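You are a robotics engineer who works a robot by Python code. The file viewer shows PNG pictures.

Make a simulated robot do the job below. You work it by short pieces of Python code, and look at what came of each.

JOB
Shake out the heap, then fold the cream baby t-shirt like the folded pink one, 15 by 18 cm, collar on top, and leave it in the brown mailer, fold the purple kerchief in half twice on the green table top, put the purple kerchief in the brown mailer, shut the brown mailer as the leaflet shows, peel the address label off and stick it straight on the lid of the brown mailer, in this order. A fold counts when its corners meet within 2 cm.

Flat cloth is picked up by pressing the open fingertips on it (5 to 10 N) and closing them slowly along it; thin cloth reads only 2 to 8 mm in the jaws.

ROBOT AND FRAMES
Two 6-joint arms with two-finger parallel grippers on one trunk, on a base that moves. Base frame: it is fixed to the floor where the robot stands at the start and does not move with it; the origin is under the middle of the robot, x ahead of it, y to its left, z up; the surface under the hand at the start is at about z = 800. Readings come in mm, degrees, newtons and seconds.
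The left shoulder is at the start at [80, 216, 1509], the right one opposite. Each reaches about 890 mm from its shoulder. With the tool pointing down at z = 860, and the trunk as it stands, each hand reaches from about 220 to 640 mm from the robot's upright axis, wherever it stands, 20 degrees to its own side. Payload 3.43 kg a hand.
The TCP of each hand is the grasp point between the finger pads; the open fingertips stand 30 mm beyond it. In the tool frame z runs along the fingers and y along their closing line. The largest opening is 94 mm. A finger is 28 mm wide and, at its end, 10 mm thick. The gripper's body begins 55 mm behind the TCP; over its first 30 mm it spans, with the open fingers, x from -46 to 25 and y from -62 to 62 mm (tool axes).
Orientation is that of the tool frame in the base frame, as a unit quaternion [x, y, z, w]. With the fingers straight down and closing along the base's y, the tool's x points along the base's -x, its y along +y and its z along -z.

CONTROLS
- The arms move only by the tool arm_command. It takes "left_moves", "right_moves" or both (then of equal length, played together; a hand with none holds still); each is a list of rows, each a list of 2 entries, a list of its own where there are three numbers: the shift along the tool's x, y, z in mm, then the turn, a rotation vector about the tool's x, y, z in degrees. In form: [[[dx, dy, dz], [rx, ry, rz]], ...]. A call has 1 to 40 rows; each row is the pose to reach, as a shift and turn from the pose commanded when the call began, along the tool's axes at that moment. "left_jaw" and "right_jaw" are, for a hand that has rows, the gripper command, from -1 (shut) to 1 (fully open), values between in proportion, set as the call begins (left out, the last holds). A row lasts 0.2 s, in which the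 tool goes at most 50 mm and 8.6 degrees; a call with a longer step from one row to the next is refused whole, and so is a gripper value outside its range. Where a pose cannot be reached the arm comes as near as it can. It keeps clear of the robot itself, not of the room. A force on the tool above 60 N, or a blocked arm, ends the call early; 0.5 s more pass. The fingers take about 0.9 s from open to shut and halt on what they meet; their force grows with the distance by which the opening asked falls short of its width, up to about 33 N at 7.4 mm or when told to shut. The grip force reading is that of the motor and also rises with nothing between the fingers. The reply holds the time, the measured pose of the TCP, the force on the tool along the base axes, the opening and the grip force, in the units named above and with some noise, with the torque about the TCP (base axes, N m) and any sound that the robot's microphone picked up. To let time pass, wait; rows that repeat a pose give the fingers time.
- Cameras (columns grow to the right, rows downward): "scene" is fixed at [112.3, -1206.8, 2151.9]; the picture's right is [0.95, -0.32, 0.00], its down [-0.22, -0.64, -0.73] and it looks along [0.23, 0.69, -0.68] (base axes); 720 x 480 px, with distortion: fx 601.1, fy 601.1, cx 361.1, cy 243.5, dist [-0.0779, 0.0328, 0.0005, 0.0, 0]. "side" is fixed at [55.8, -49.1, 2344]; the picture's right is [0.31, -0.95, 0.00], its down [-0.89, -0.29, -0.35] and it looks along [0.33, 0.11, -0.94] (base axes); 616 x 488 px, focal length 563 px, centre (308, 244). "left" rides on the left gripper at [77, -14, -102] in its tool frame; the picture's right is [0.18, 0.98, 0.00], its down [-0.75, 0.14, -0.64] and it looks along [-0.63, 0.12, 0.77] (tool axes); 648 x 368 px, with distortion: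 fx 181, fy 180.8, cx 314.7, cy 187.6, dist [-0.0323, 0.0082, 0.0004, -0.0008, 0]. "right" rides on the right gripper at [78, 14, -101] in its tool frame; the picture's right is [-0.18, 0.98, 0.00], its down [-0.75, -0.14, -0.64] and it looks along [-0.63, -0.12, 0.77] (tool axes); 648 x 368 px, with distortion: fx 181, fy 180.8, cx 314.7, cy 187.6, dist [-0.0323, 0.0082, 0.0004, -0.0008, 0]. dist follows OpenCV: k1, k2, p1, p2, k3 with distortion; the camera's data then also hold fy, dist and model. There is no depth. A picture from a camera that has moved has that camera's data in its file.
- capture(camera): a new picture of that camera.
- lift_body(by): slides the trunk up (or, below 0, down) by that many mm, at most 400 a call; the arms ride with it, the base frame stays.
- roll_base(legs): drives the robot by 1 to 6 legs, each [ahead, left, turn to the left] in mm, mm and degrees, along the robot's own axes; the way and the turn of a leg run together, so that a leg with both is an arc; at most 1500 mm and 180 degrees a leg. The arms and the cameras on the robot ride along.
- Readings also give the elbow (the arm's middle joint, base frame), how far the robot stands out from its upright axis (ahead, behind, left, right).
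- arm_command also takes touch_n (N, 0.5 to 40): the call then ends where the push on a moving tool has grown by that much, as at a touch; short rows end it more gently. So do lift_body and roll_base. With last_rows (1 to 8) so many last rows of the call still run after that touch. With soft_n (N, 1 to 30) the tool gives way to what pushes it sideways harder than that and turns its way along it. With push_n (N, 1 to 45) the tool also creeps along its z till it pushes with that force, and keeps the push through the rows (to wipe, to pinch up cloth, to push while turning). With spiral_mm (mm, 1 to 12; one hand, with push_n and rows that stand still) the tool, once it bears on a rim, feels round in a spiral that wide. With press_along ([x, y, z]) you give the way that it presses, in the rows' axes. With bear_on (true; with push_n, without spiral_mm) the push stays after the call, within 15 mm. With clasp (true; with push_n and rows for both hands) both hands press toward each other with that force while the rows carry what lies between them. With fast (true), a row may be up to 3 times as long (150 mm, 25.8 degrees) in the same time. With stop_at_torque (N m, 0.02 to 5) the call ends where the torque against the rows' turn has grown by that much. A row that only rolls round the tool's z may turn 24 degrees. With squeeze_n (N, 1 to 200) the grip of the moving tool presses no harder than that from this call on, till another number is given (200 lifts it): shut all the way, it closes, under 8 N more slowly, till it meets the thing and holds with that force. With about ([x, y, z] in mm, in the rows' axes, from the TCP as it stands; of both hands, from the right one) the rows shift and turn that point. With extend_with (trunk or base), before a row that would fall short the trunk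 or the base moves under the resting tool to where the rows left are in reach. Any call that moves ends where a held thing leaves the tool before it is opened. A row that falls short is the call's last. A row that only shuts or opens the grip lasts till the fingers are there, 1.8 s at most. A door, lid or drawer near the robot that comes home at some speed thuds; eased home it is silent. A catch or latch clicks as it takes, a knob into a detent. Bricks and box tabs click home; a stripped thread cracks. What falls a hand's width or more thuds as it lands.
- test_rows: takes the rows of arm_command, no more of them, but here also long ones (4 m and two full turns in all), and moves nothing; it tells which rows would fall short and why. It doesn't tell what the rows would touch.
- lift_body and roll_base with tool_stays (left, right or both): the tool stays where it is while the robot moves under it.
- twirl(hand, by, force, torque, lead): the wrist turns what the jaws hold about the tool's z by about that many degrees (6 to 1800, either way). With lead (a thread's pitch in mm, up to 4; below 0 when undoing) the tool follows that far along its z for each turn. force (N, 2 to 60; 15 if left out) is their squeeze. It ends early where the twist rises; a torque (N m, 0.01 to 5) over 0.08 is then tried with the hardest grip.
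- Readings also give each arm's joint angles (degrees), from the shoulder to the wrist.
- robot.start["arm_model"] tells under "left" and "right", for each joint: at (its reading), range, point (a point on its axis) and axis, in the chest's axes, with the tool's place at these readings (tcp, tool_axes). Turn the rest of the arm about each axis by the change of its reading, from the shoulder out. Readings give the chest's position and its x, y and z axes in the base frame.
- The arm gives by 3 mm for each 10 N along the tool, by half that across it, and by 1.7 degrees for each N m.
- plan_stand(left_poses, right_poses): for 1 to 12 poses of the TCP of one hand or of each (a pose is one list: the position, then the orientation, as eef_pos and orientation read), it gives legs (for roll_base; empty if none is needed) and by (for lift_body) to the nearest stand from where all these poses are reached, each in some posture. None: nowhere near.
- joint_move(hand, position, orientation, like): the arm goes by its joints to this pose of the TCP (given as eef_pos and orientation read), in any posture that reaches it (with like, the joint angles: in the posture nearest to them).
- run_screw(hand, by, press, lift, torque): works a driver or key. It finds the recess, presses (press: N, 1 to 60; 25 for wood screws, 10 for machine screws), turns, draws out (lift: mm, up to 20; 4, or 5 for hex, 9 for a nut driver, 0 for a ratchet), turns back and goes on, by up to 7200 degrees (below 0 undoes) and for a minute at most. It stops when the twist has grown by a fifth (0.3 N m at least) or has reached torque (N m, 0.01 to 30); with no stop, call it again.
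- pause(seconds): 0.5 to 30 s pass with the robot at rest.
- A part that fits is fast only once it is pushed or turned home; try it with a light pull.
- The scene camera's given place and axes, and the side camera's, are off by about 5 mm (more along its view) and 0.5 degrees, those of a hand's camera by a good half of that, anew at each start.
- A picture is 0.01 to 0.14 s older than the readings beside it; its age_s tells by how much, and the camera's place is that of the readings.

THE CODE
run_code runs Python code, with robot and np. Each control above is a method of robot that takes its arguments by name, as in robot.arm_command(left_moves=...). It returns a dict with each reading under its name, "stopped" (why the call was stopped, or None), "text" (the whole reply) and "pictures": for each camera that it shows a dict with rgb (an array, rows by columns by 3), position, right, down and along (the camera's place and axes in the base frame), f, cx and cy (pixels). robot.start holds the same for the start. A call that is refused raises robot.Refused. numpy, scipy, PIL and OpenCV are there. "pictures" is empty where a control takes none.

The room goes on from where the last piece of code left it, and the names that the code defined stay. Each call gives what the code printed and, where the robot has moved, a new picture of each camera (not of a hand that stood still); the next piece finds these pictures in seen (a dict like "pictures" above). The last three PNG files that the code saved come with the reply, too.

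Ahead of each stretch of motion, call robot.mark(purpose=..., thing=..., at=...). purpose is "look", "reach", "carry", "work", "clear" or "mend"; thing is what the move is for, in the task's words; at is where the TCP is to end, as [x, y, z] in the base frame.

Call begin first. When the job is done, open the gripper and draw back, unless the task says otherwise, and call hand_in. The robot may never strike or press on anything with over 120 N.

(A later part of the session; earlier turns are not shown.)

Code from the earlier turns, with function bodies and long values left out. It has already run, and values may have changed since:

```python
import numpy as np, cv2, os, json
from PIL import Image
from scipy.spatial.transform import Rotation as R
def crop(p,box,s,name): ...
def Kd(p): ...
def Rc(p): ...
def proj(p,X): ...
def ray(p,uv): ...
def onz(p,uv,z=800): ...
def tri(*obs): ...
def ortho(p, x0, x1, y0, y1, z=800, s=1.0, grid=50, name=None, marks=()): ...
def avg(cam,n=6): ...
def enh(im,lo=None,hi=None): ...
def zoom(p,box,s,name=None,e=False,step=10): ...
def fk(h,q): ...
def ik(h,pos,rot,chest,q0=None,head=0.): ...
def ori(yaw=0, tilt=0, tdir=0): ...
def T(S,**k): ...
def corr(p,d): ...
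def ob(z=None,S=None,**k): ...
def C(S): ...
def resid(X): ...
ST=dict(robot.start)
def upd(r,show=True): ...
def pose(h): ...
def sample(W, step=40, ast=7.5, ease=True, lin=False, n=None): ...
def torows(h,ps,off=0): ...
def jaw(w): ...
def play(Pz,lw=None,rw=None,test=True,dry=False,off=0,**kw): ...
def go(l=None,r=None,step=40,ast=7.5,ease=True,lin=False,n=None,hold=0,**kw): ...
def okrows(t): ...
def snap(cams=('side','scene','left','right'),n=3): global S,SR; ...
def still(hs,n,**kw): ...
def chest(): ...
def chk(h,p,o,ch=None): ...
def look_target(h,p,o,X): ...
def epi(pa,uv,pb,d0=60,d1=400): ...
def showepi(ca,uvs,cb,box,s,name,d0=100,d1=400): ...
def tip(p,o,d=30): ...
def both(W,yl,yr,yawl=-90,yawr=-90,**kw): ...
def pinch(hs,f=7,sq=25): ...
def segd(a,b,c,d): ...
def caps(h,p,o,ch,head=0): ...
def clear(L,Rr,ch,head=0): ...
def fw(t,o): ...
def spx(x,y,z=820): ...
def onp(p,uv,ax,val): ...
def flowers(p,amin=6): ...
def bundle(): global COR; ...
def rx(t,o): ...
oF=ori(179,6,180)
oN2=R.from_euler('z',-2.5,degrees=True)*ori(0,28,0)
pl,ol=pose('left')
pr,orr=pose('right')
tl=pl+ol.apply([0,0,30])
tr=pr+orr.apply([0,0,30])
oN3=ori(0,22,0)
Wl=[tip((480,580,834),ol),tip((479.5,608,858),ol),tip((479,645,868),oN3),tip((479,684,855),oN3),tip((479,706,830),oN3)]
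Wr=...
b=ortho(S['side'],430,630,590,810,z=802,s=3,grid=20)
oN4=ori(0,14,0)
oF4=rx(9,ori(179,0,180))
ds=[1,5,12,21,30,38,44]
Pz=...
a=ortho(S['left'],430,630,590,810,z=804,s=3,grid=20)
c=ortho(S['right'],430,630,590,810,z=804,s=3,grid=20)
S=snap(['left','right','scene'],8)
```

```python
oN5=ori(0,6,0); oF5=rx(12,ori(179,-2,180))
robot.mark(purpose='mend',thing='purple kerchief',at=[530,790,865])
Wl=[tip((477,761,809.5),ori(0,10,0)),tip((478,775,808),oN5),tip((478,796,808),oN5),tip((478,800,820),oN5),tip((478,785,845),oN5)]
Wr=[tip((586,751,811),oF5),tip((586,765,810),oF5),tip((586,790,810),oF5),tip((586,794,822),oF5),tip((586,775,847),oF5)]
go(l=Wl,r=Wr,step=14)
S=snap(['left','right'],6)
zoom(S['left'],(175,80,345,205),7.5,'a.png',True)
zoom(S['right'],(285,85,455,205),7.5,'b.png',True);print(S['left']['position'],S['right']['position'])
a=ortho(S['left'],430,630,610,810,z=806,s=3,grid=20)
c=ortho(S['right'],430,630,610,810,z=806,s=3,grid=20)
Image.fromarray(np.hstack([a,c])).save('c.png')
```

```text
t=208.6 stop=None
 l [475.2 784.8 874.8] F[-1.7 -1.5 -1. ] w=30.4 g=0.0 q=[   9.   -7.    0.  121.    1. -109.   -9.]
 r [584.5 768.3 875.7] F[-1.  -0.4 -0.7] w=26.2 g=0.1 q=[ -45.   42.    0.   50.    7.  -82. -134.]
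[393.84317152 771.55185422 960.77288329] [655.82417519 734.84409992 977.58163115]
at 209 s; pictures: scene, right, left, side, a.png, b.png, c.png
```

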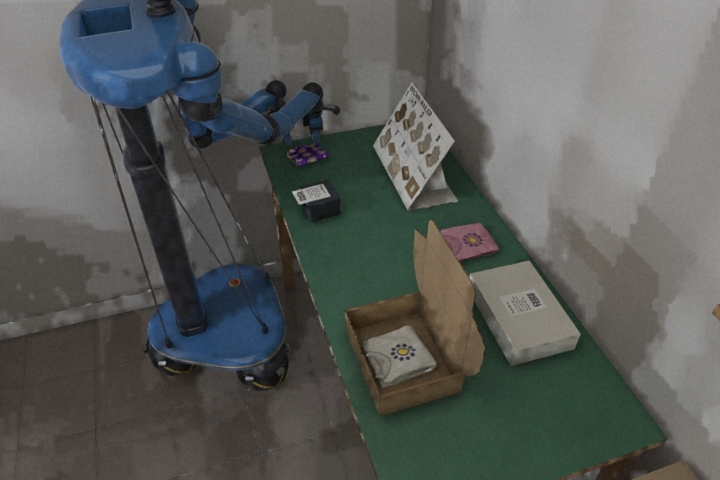

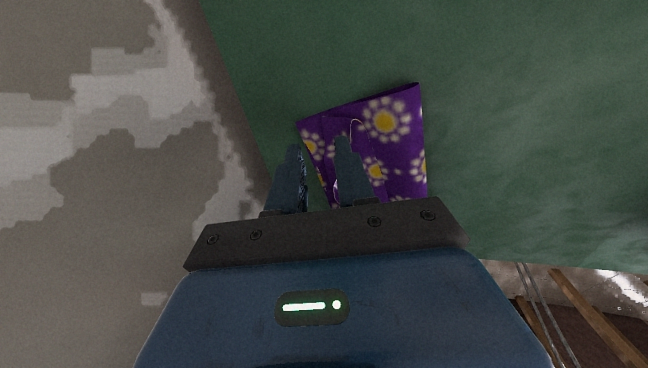

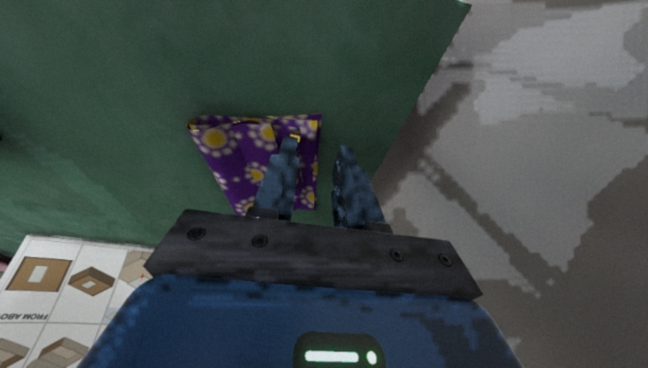

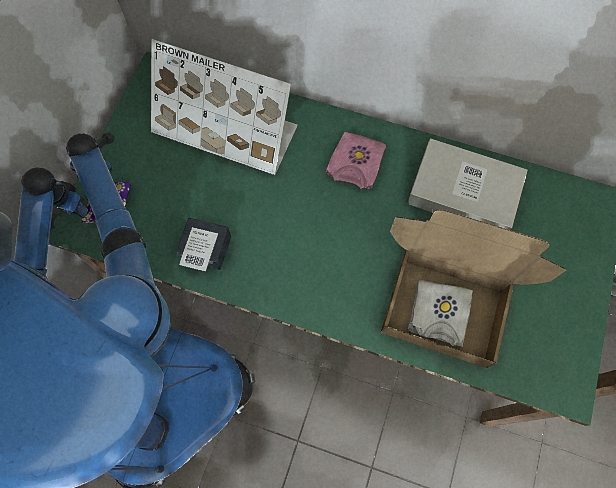

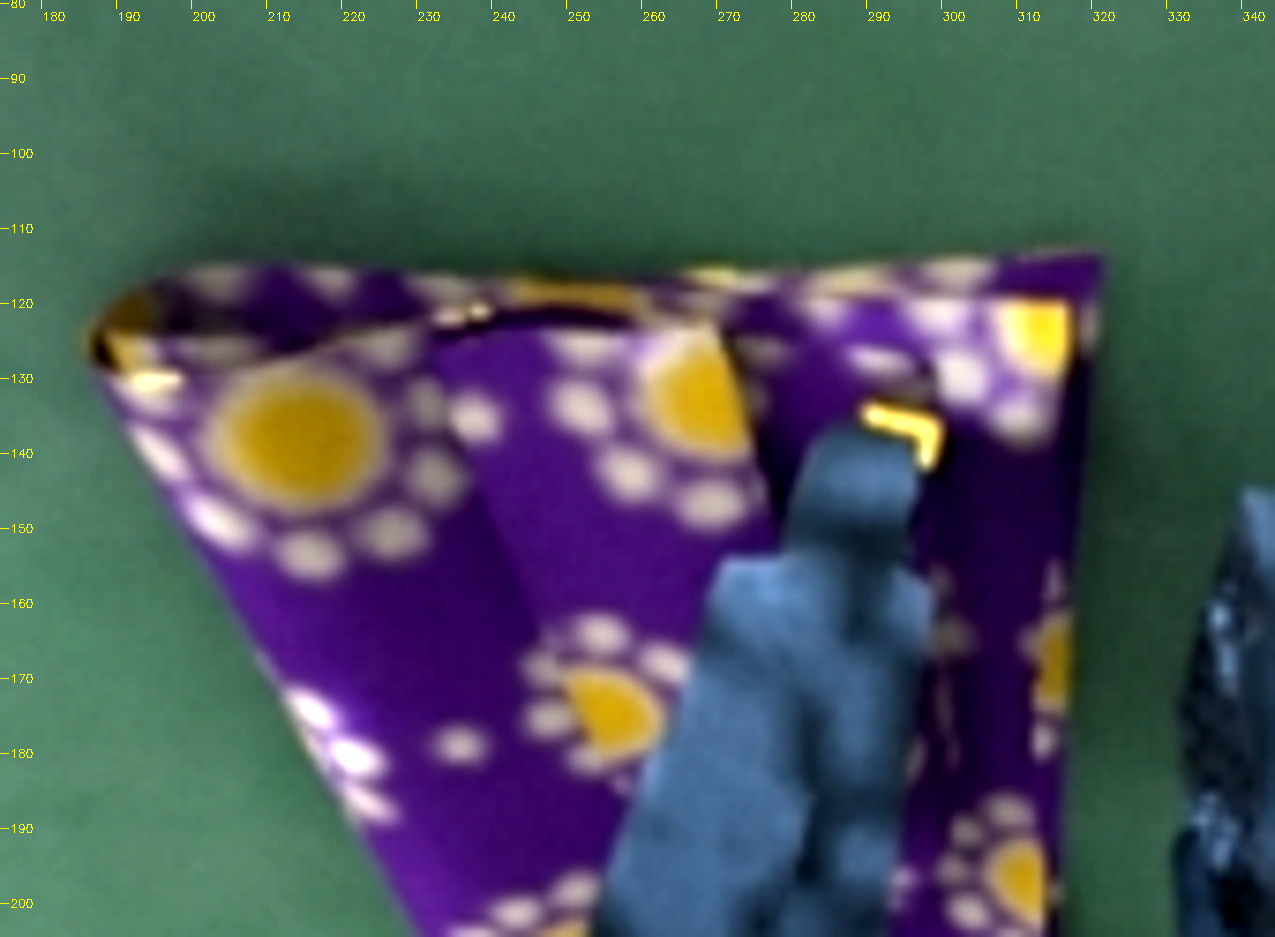

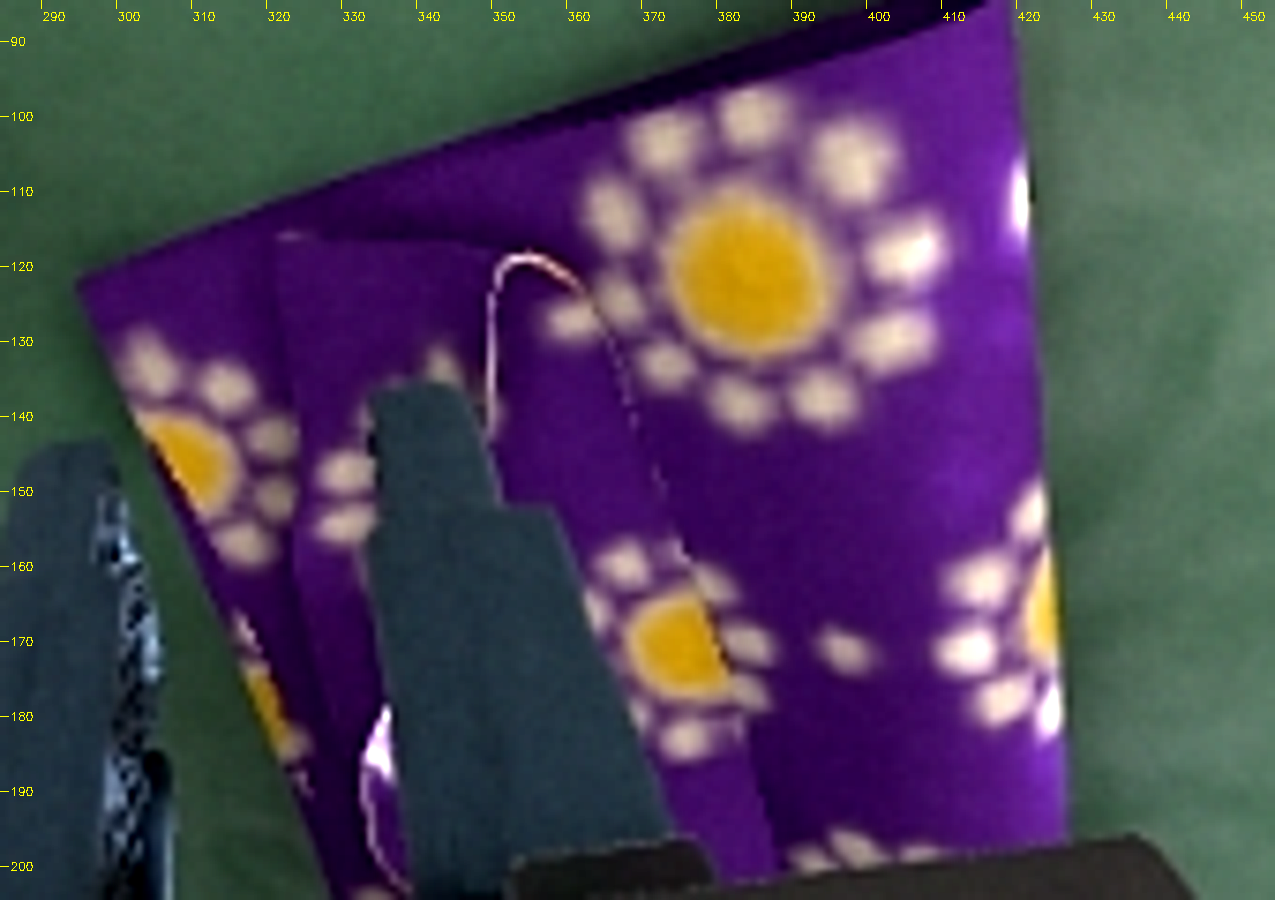

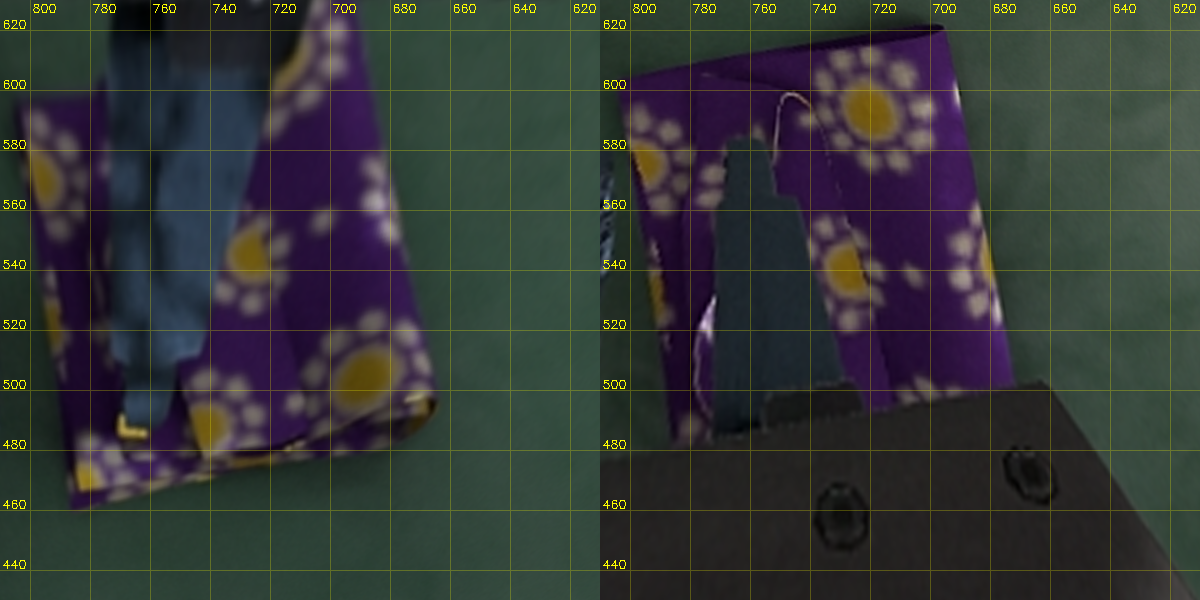

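```python
print('hem edge near',onz(S['left'],np.array([233,126.]),815),'mid',T(S,left=(250,170),right=(381,177)), 'far',onz(S['right'],np.array([367,135.]),820),onz(S['right'],np.array([349,135.]),824))
print('flower mid on hem',T(S,left=(255,174),right=(374,171)),'dot',T(S,left=(236,179),right=(397,171)),'far flower',T(S,left=(256,206),right=(384,121)))
print('corner BL',onz(S['left'],np.array([322,113.]),801),'far left',onz(S['right'],np.array([294.5,122.]),804),'crease near',onz(S['left'],np.array([186,126.]),810),'crease far',onz(S['right'],np.array([419,83.]),808))
ya=8; Rz=R.from_euler('z',ya,degrees=True); e1=Rz.apply([1,0,0]); e2=Rz.apply([0,1,0])
for dz in (0,-30,-45,-60):
  for tn,tf in ((10,3),(12,0)):
    oN6=Rz*ori(0,tn,0); oF6=Rz*ori(180,tf,180)
    print(dz,tn,tf,[clear(tip(np.array([494,697,805.])+e2*d,oN6),tip(np.array([596,717,805.])+e2*d,oF6),chest()+[0,0,dz]) for d in (-15,0,46)])
chk('right',*tip((596,717,805),Rz*ori(180,3,180)),chest()+[0,0,-45])
```

```text
hem edge near [481.17183589 712.05263092 815.        ] mid (array([534.7, 721.9, 810.3]), [0.2, 0.2]) far [587.99174919 735.3884697  820.        ] [591.32843665 750.57091892 824.        ]
flower mid on hem (array([541.4, 727.8, 808.6]), [1.4, 1.4]) dot (array([545.7, 707.4, 816.3]), [0.2, 0.3]) far flower (array([596.5, 723.2, 812.5]), [1.9, 2.9])
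corner BL [461.47185092 787.19778046 801.        ] far left [602.64355149 805.35541473 804.        ] crease near [492.05446805 667.05001579 810.        ] crease far [621.03209035 695.56702297 808.        ]
0 10 3 ['clr 8 (1, 1) err 0/0 j4 115/32', 'clr 15 (1, 1) err 0/0 j4 115/22', 'clr 23 (1, 1) err 0/16 j4 117/12']
0 12 0 ['clr 5 (1, 1) err 0/0 j4 116/40', 'clr 9 (1, 1) err 0/0 j4 116/34', 'clr 23 (1, 1) err 0/10 j4 118/12']
-30 10 3 ['clr 1 (1, 1) err 0/0 j4 119/42', 'clr 6 (1, 1) err 0/0 j4 120/37', 'clr 22 (1, 1) err 0/7 j4 121/12']
-30 12 0 ['clr -0 (1, 1) err 0/0 j4 120/48', 'clr 4 (1, 1) err 0/0 j4 121/43', 'clr 22 (1, 1) err 0/0 j4 122/12']
-45 10 3 ['clr -0 (1, 1) err 0/0 j4 121/46', 'clr 4 (1, 1) err 0/0 j4 122/41', 'clr 21 (1, 1) err 0/3 j4 124/12']
-45 12 0 ['clr -1 (1, 1) err 0/0 j4 122/51', 'clr 2 (1, 1) err 0/0 j4 123/47', 'clr 14 (1, 1) err 0/0 j4 124/27']
-60 10 3 ['clr -1 (1, 1) err 0/0 j4 123/49', 'clr 2 (1, 1) err 0/0 j4 124/45', 'clr 17 (1, 1) err 0/0 j4 126/21']
-60 12 0 ['clr -2 (1, 1) err 0/0 j4 124/54', 'clr 1 (1, 1) err 0/0 j4 125/50', 'clr 11 (1, 1) err 0/0 j4 127/33']
right [597.55479879 717.21851272 834.95888604] [ -43.   48.    0.   41.    2.  -91. -145.] err 0.0 elbow [ 376.  504. 1082.] wrist [ 608.  719. 1040.]
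at 209 s; pictures: none, as the robot has not moved
```

```python
BL=np.array([461.5,787.2,0])
def pk(a,b,z): return BL+e1*a+e2*b+[0,0,z]
for dz in (-20,-35,-50):
  for tn,tf in ((22,2),(26,0),(26,2),(30,0)):
    oN6=Rz*ori(0,tn,0); oF6=Rz*ori(180,tf,180)
    print(dz,tn,tf,[clear(tip(pk(27,-90+d,809),oN6),tip(pk(121,-82+d,804),oF6),chest()+[0,0,dz]) for d in (-12,0,44)])
```

```text
-20 22 2 ['clr 26 (1, 1) err 0/0 j4 122/39', 'clr 31 (1, 1) err 0/0 j4 123/34', 'clr 42 (3, 3) err 0/9 j4 124/12']
-20 26 0 ['clr 32 (1, 1) err 0/0 j4 123/44', 'clr 36 (1, 1) err 0/0 j4 123/39', 'clr 45 (3, 3) err 0/4 j4 125/12']
-20 26 2 ['clr 38 (1, 1) err 0/0 j4 123/39', 'clr 43 (1, 1) err 0/0 j4 123/34', 'clr 49 (3, 3) err 0/9 j4 125/12']
-20 30 0 ['clr 44 (1, 1) err 0/0 j4 123/44', 'clr 48 (1, 1) err 0/0 j4 124/39', 'clr 53 (3, 3) err 0/4 j4 125/12']
-35 22 2 ['clr 23 (1, 1) err 0/0 j4 124/44', 'clr 27 (1, 1) err 0/0 j4 125/39', 'clr 42 (3, 3) err 0/4 j4 126/12']
-35 26 0 ['clr 29 (1, 1) err 0/0 j4 125/47', 'clr 33 (1, 1) err 0/0 j4 126/44', 'clr 45 (3, 3) err 0/0 j4 127/15']
-35 26 2 ['clr 34 (1, 1) err 0/0 j4 125/44', 'clr 39 (1, 1) err 0/0 j4 126/39', 'clr 49 (3, 3) err 0/4 j4 127/12']
-35 30 0 ['clr 40 (1, 1) err 0/0 j4 126/47', 'clr 44 (1, 1) err 0/0 j4 126/44', 'clr 53 (3, 3) err 0/0 j4 128/15']
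-50 22 2 ['clr 21 (1, 1) err 0/0 j4 127/47', 'clr 24 (1, 1) err 0/0 j4 127/43', 'clr 42 (3, 3) err 0/0 j4 129/14']
-50 26 0 ['clr 26 (2, 1) err 0/0 j4 128/51', 'clr 30 (1, 1) err 0/0 j4 128/47', 'clr 45 (3, 3) err 0/0 j4 130/28']
-50 26 2 ['clr 31 (2, 1) err 0/0 j4 128/47', 'clr 35 (1, 1) err 0/0 j4 128/43', 'clr 49 (3, 3) err 0/0 j4 130/14']
-50 30 0 ['clr 37 (1, 1) err 0/0 j4 128/51', 'clr 41 (1, 1) err 0/0 j4 129/47', 'clr 53 (3, 3) err 0/0 j4 130/28']
at 209 s; pictures: none, as the robot has not moved
```

```python
oN6=Rz*ori(0,24,0); oF6=Rz*ori(180,0,180)
robot.mark(purpose='mend',thing='purple kerchief',at=[540,710,860])
go(l=[tip(pk(27,-90,889),oN6)],r=[tip(pk(121,-83,886),oF6)],lw=2,rw=2)
upd(robot.lift_body(by=-55))
S=snap(['left','right'],4)
a=ortho(S['left'],430,630,610,810,z=812,s=3,grid=20,marks=[pk(14,-80,0),pk(14,-100,0)])
c=ortho(S['right'],430,630,610,810,z=815,s=3,grid=20,marks=[pk(121,-73,0),pk(121,-93,0)])
Image.fromarray(np.hstack([a,c])).save('c.png')
Image.fromarray(np.hstack([zoom(S['left'],(230,80,410,210),3.6,step=0),zoom(S['right'],(210,80,390,210),3.6,step=0)])).save('a.png')
```

```text
t=209.9 stop=None
 l [489.  700.4 917.1] F[-1.5 -0.8 -0.1] w=3.8 g=0.1 q=[-11. -12.   0. 132.  -8. -97.  17.]
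 r [592.6 721.9 916.6] F[-0.6 -0.3 -0.6] w=5.9 g=0.1 q=[ -44.   44.    0.   54.    0.  -99. -144.]
t=211.7 stop=None
 l [488.3 699.9 861.7] F[-1.1  1.8  0.7] w=3.1 g=0.1 q=[-11. -13.   0. 132.  -7. -96.  17.]
 r [593.1 721.9 861.6] F[-0.9 -1.  -0.3] w=3.1 g=0.0 q=[ -44.   44.    0.   54.    0.  -99. -144.]
at 212 s; pictures: scene, right, left, side, c.png, a.png
```

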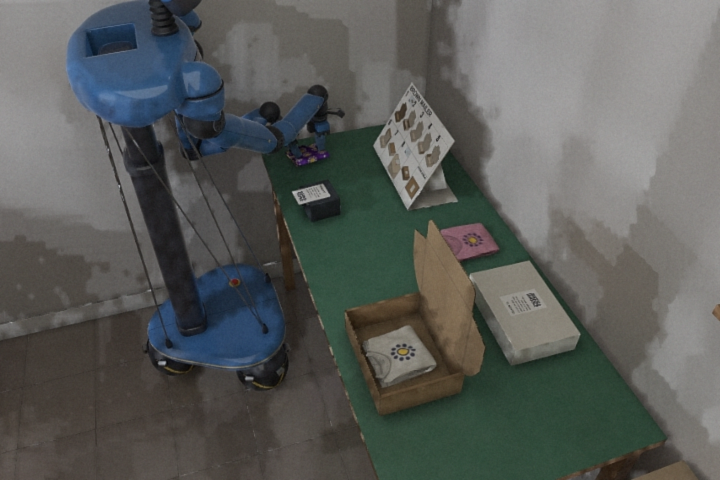

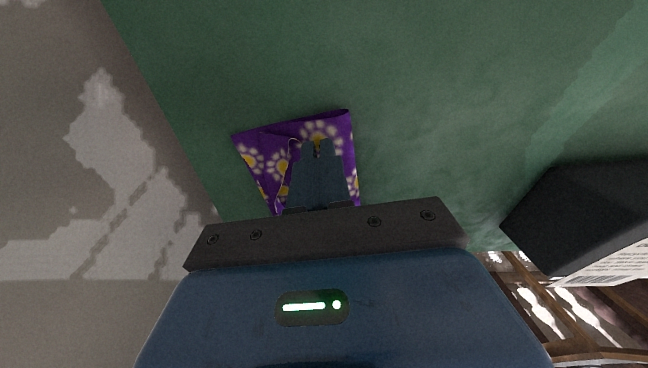

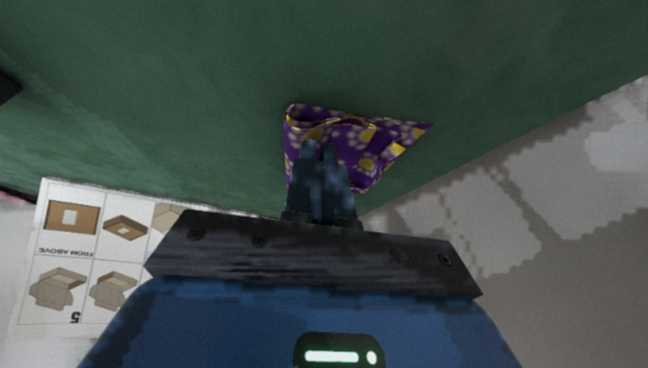

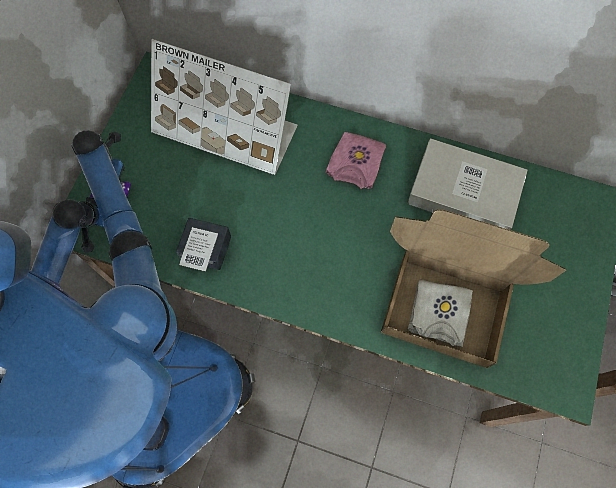

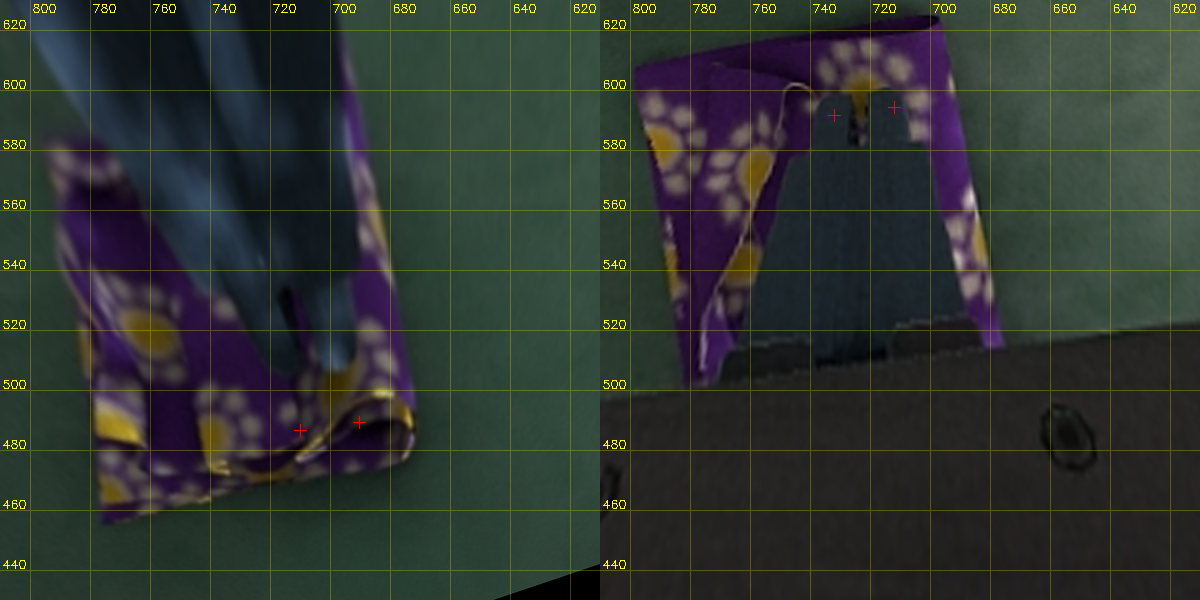

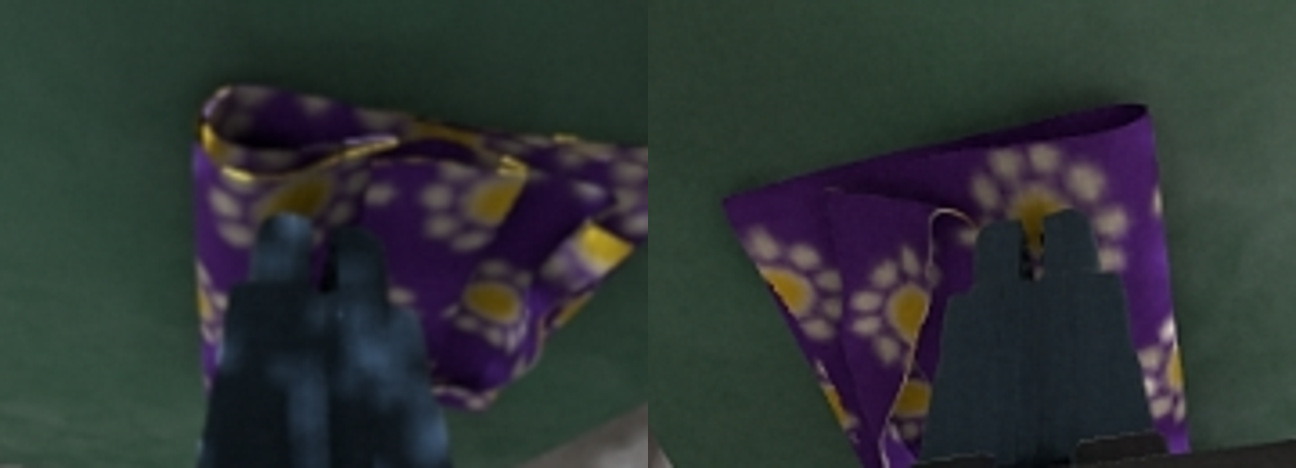

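```python
robot.mark(purpose='mend',thing='purple kerchief',at=[540,707,835])
go(l=[tip(pk(26,-93,812),oN6)],r=[tip(pk(121,-85,807.5),oF6)],n=3)
still(['left','right'],3,push_n=5)
S=snap(['left','right'],2)
im1=np.hstack([zoom(S['left'],(230,90,450,210),2.9,step=0),zoom(S['right'],(190,90,410,210),2.9,step=0)])
Image.fromarray(im1).save('a.png');print(ST['left_torque'],ST['right_torque'])
```

```text
t=213.3 stop=None
 l [488.5 697.6 839.7] F[-0.9 -1.6  2.3] w=1.0 g=0.2 q=[-12. -14.   0. 129.  -8. -92.  18.]
 r [593.  720.1 837.2] F[-0.4 -0.2  0.7] w=3.1 g=0.1 q=[ -44.   44.    0.   51.   -0.  -94. -144.]
t=215.1 stop=None
 l [488.8 697.7 838.1] F[-1.  -0.1  1.6] w=1.0 g=0.1 q=[-12. -14.   0. 128.  -8. -91.  18.]
 r [593.2 720.1 833.3] F[-0.9  0.8  1.9] w=1.8 g=0.1 q=[ -44.   44.    0.   50.   -0.  -94. -144.]
[0.07, -0.04, -0.02] [-0.18, -0.05, -0.05]
at 215 s; pictures: scene, right, left, side, a.png
```

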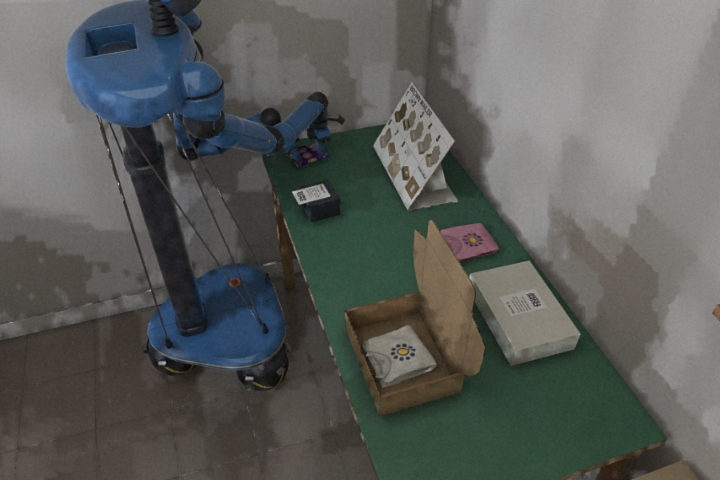

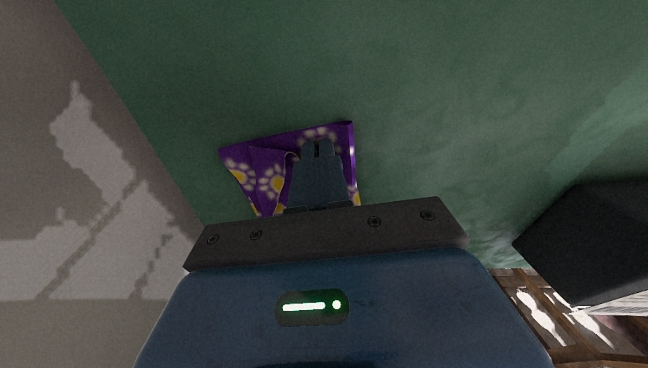

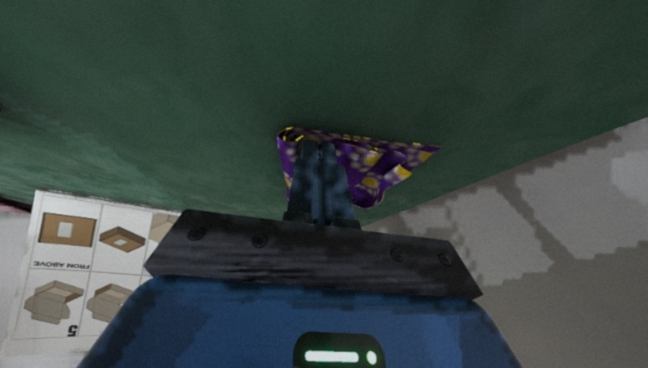

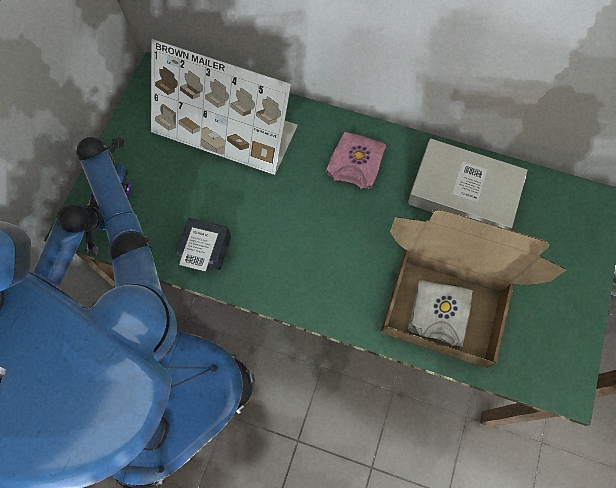

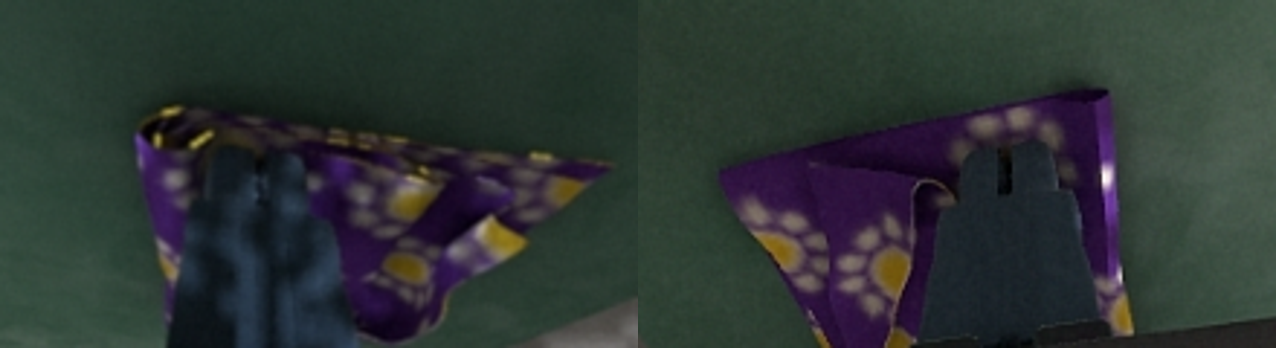

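```python
robot.mark(purpose='mend',thing='purple kerchief',at=[534,753,835])
pl,ol=pose('left'); pr,orr=pose('right')
ds=[10,20.5,31,41,45.5,45.5]
Pz={'left':[(pl+e2*d+[0,0,-.7],ol) for d in ds],'right':[(pr+e2*min(d,44)+[0,0,-.5],orr) for d in ds]}
play(Pz,lw=93,rw=90)
S=snap(['left','right'],4)
Image.fromarray(np.vstack([zoom(S['left'],(190,90,450,220),4.8,step=0),zoom(S['right'],(190,90,450,220),4.8,step=0)])).save('a.png')
a=ortho(S['left'],430,630,630,830,z=804,s=3,grid=20)
c=ortho(S['right'],430,630,630,830,z=804,s=3,grid=20)
Image.fromarray(np.hstack([a,c])).save('c.png')
```

```text
t=216.5 stop=None
 l [482.8 743.1 837.1] F[-1.7 -1.8  1. ] w=92.4 g=0.0 q=[ -2. -16.   0. 130.  -4. -90.   8.]
 r [586.7 763.3 832.8] F[-0.5 -0.3  0.5] w=89.9 g=0.4 q=[ -47.   52.    0.   33.   -0.  -86. -141.]
at 217 s; pictures: scene, right, left, side, a.png, c.png
```

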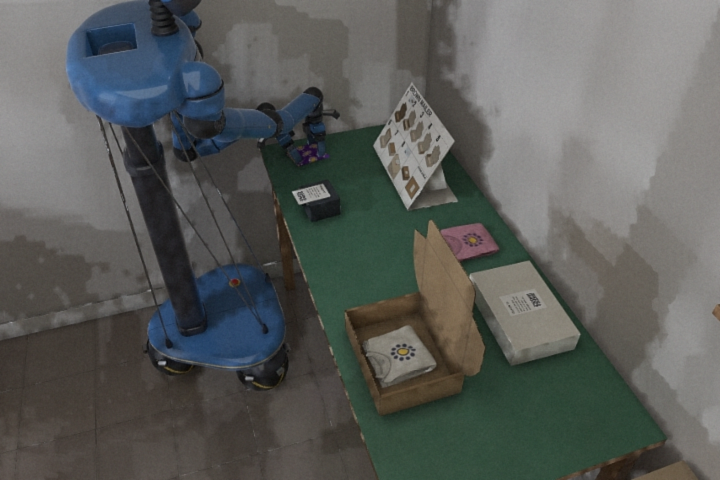

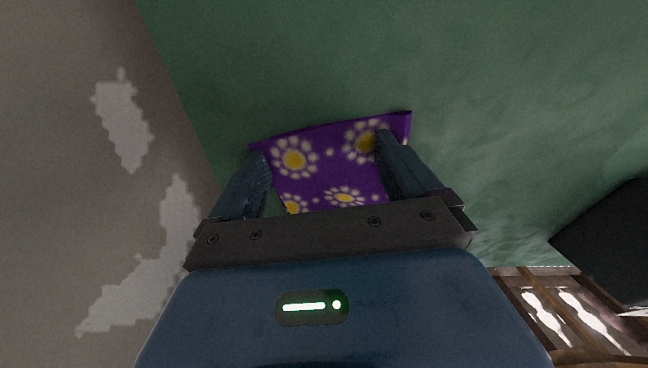

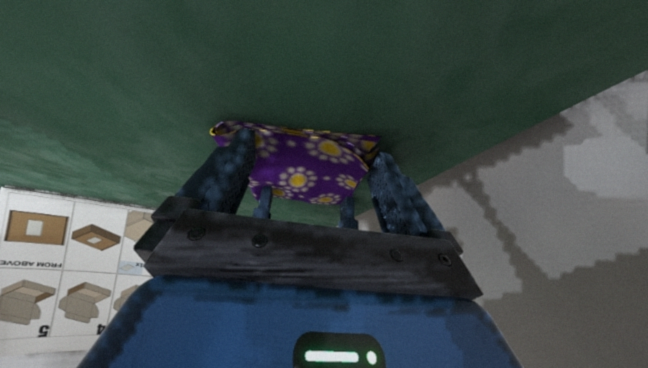

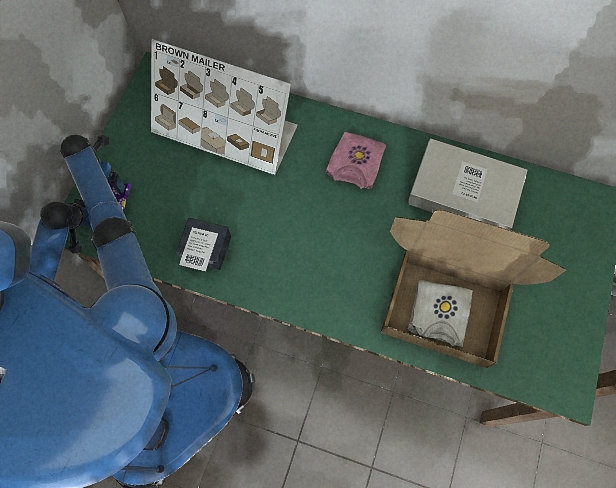

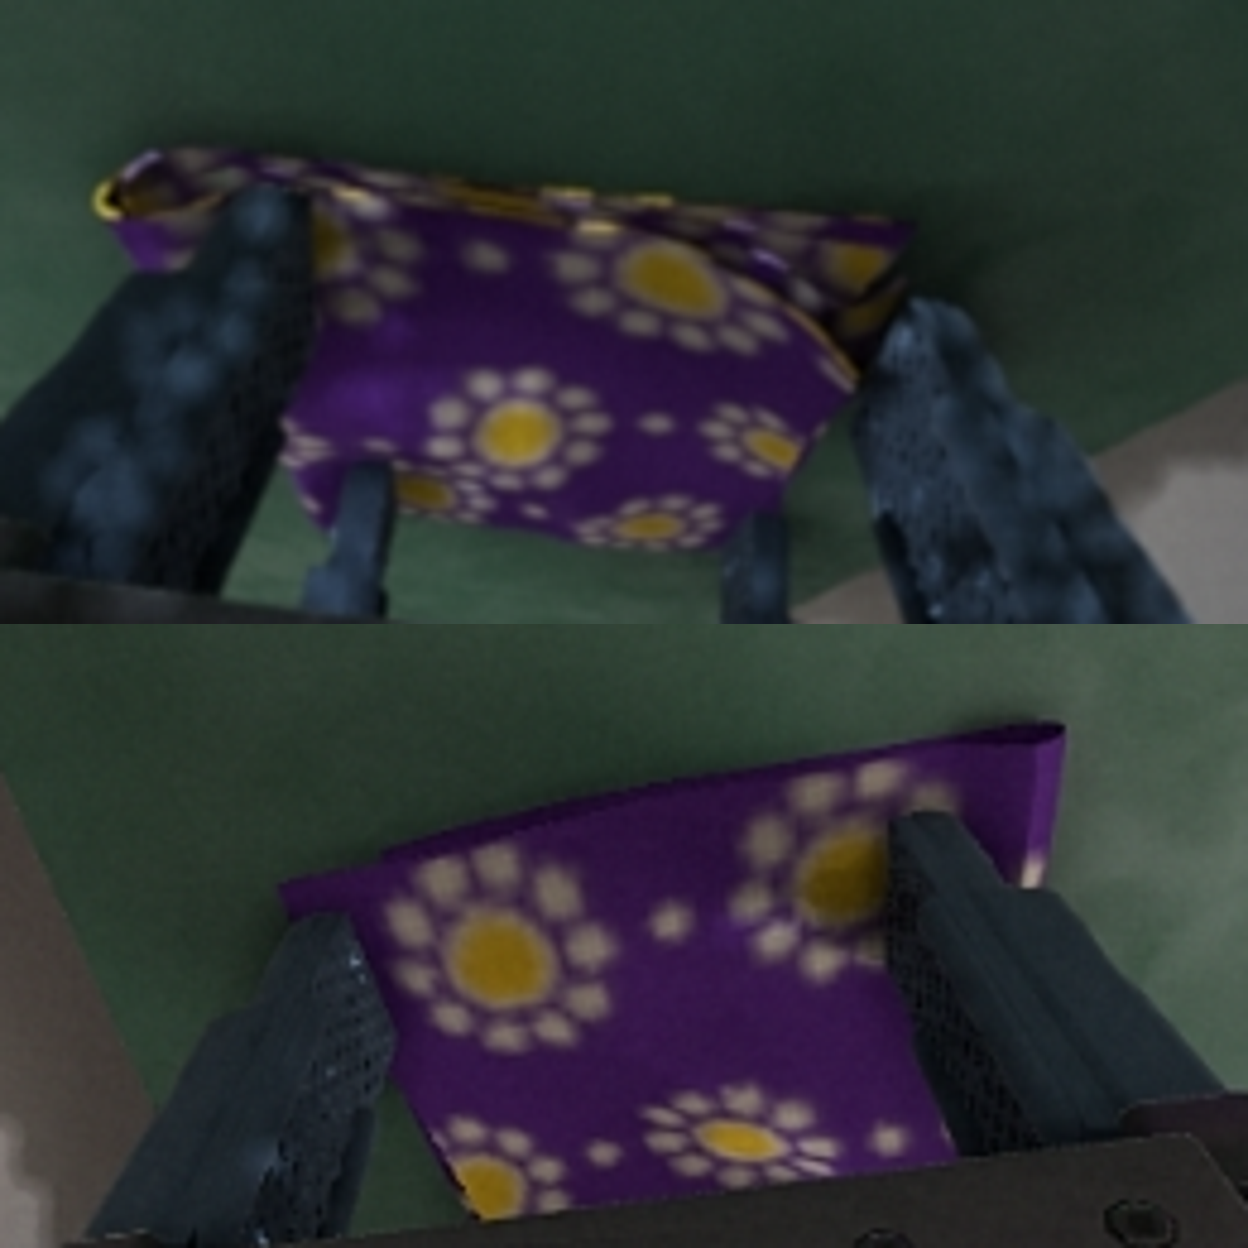

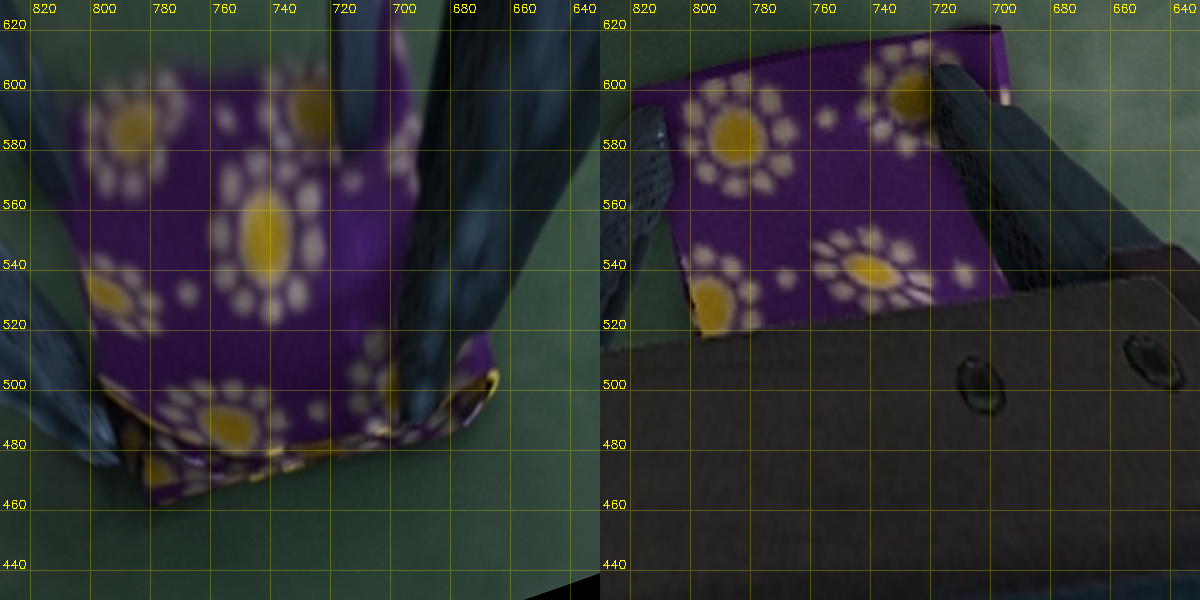

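```python
robot.mark(purpose='clear',thing='purple kerchief',at=[534,750,880])
pl,ol=pose('left'); pr,orr=pose('right')
go(l=[(pl+[0,1,20],ol),(pl+[0,0,45],ol)],r=[(pr+[0,-1,20],orr),(pr+[0,-14,45],orr)],n=3)
S1=S
S=snap(['left','right','scene'],6)
Image.fromarray(np.vstack([zoom(S['left'],(220,80,410,180),6.5,None,True),zoom(S['right'],(220,80,410,200),6.5,None,True)])).save('a.png')
a=ortho(S['left'],430,630,630,830,z=804,s=3,grid=20)
c=ortho(S['right'],430,630,630,830,z=804,s=3,grid=20)
Image.fromarray(np.hstack([a,c])).save('c.png')
zoom(S['scene'],(275,130,340,175),16,'b.png',True);
```

```text
t=218.0 stop=None
 l [482.3 742.7 882.3] F[-2.1 -0.6  1.4] w=92.4 g=0.0 q=[ -2. -13.   0. 136.  -4. -99.   8.]
 r [586.9 749.4 877.4] F[-0.7  1.  -0.7] w=89.9 g=0.0 q=[ -46.   48.    0.   50.   -0.  -98. -142.]
at 218 s; pictures: scene, right, left, side, a.png, c.png, b.png
```

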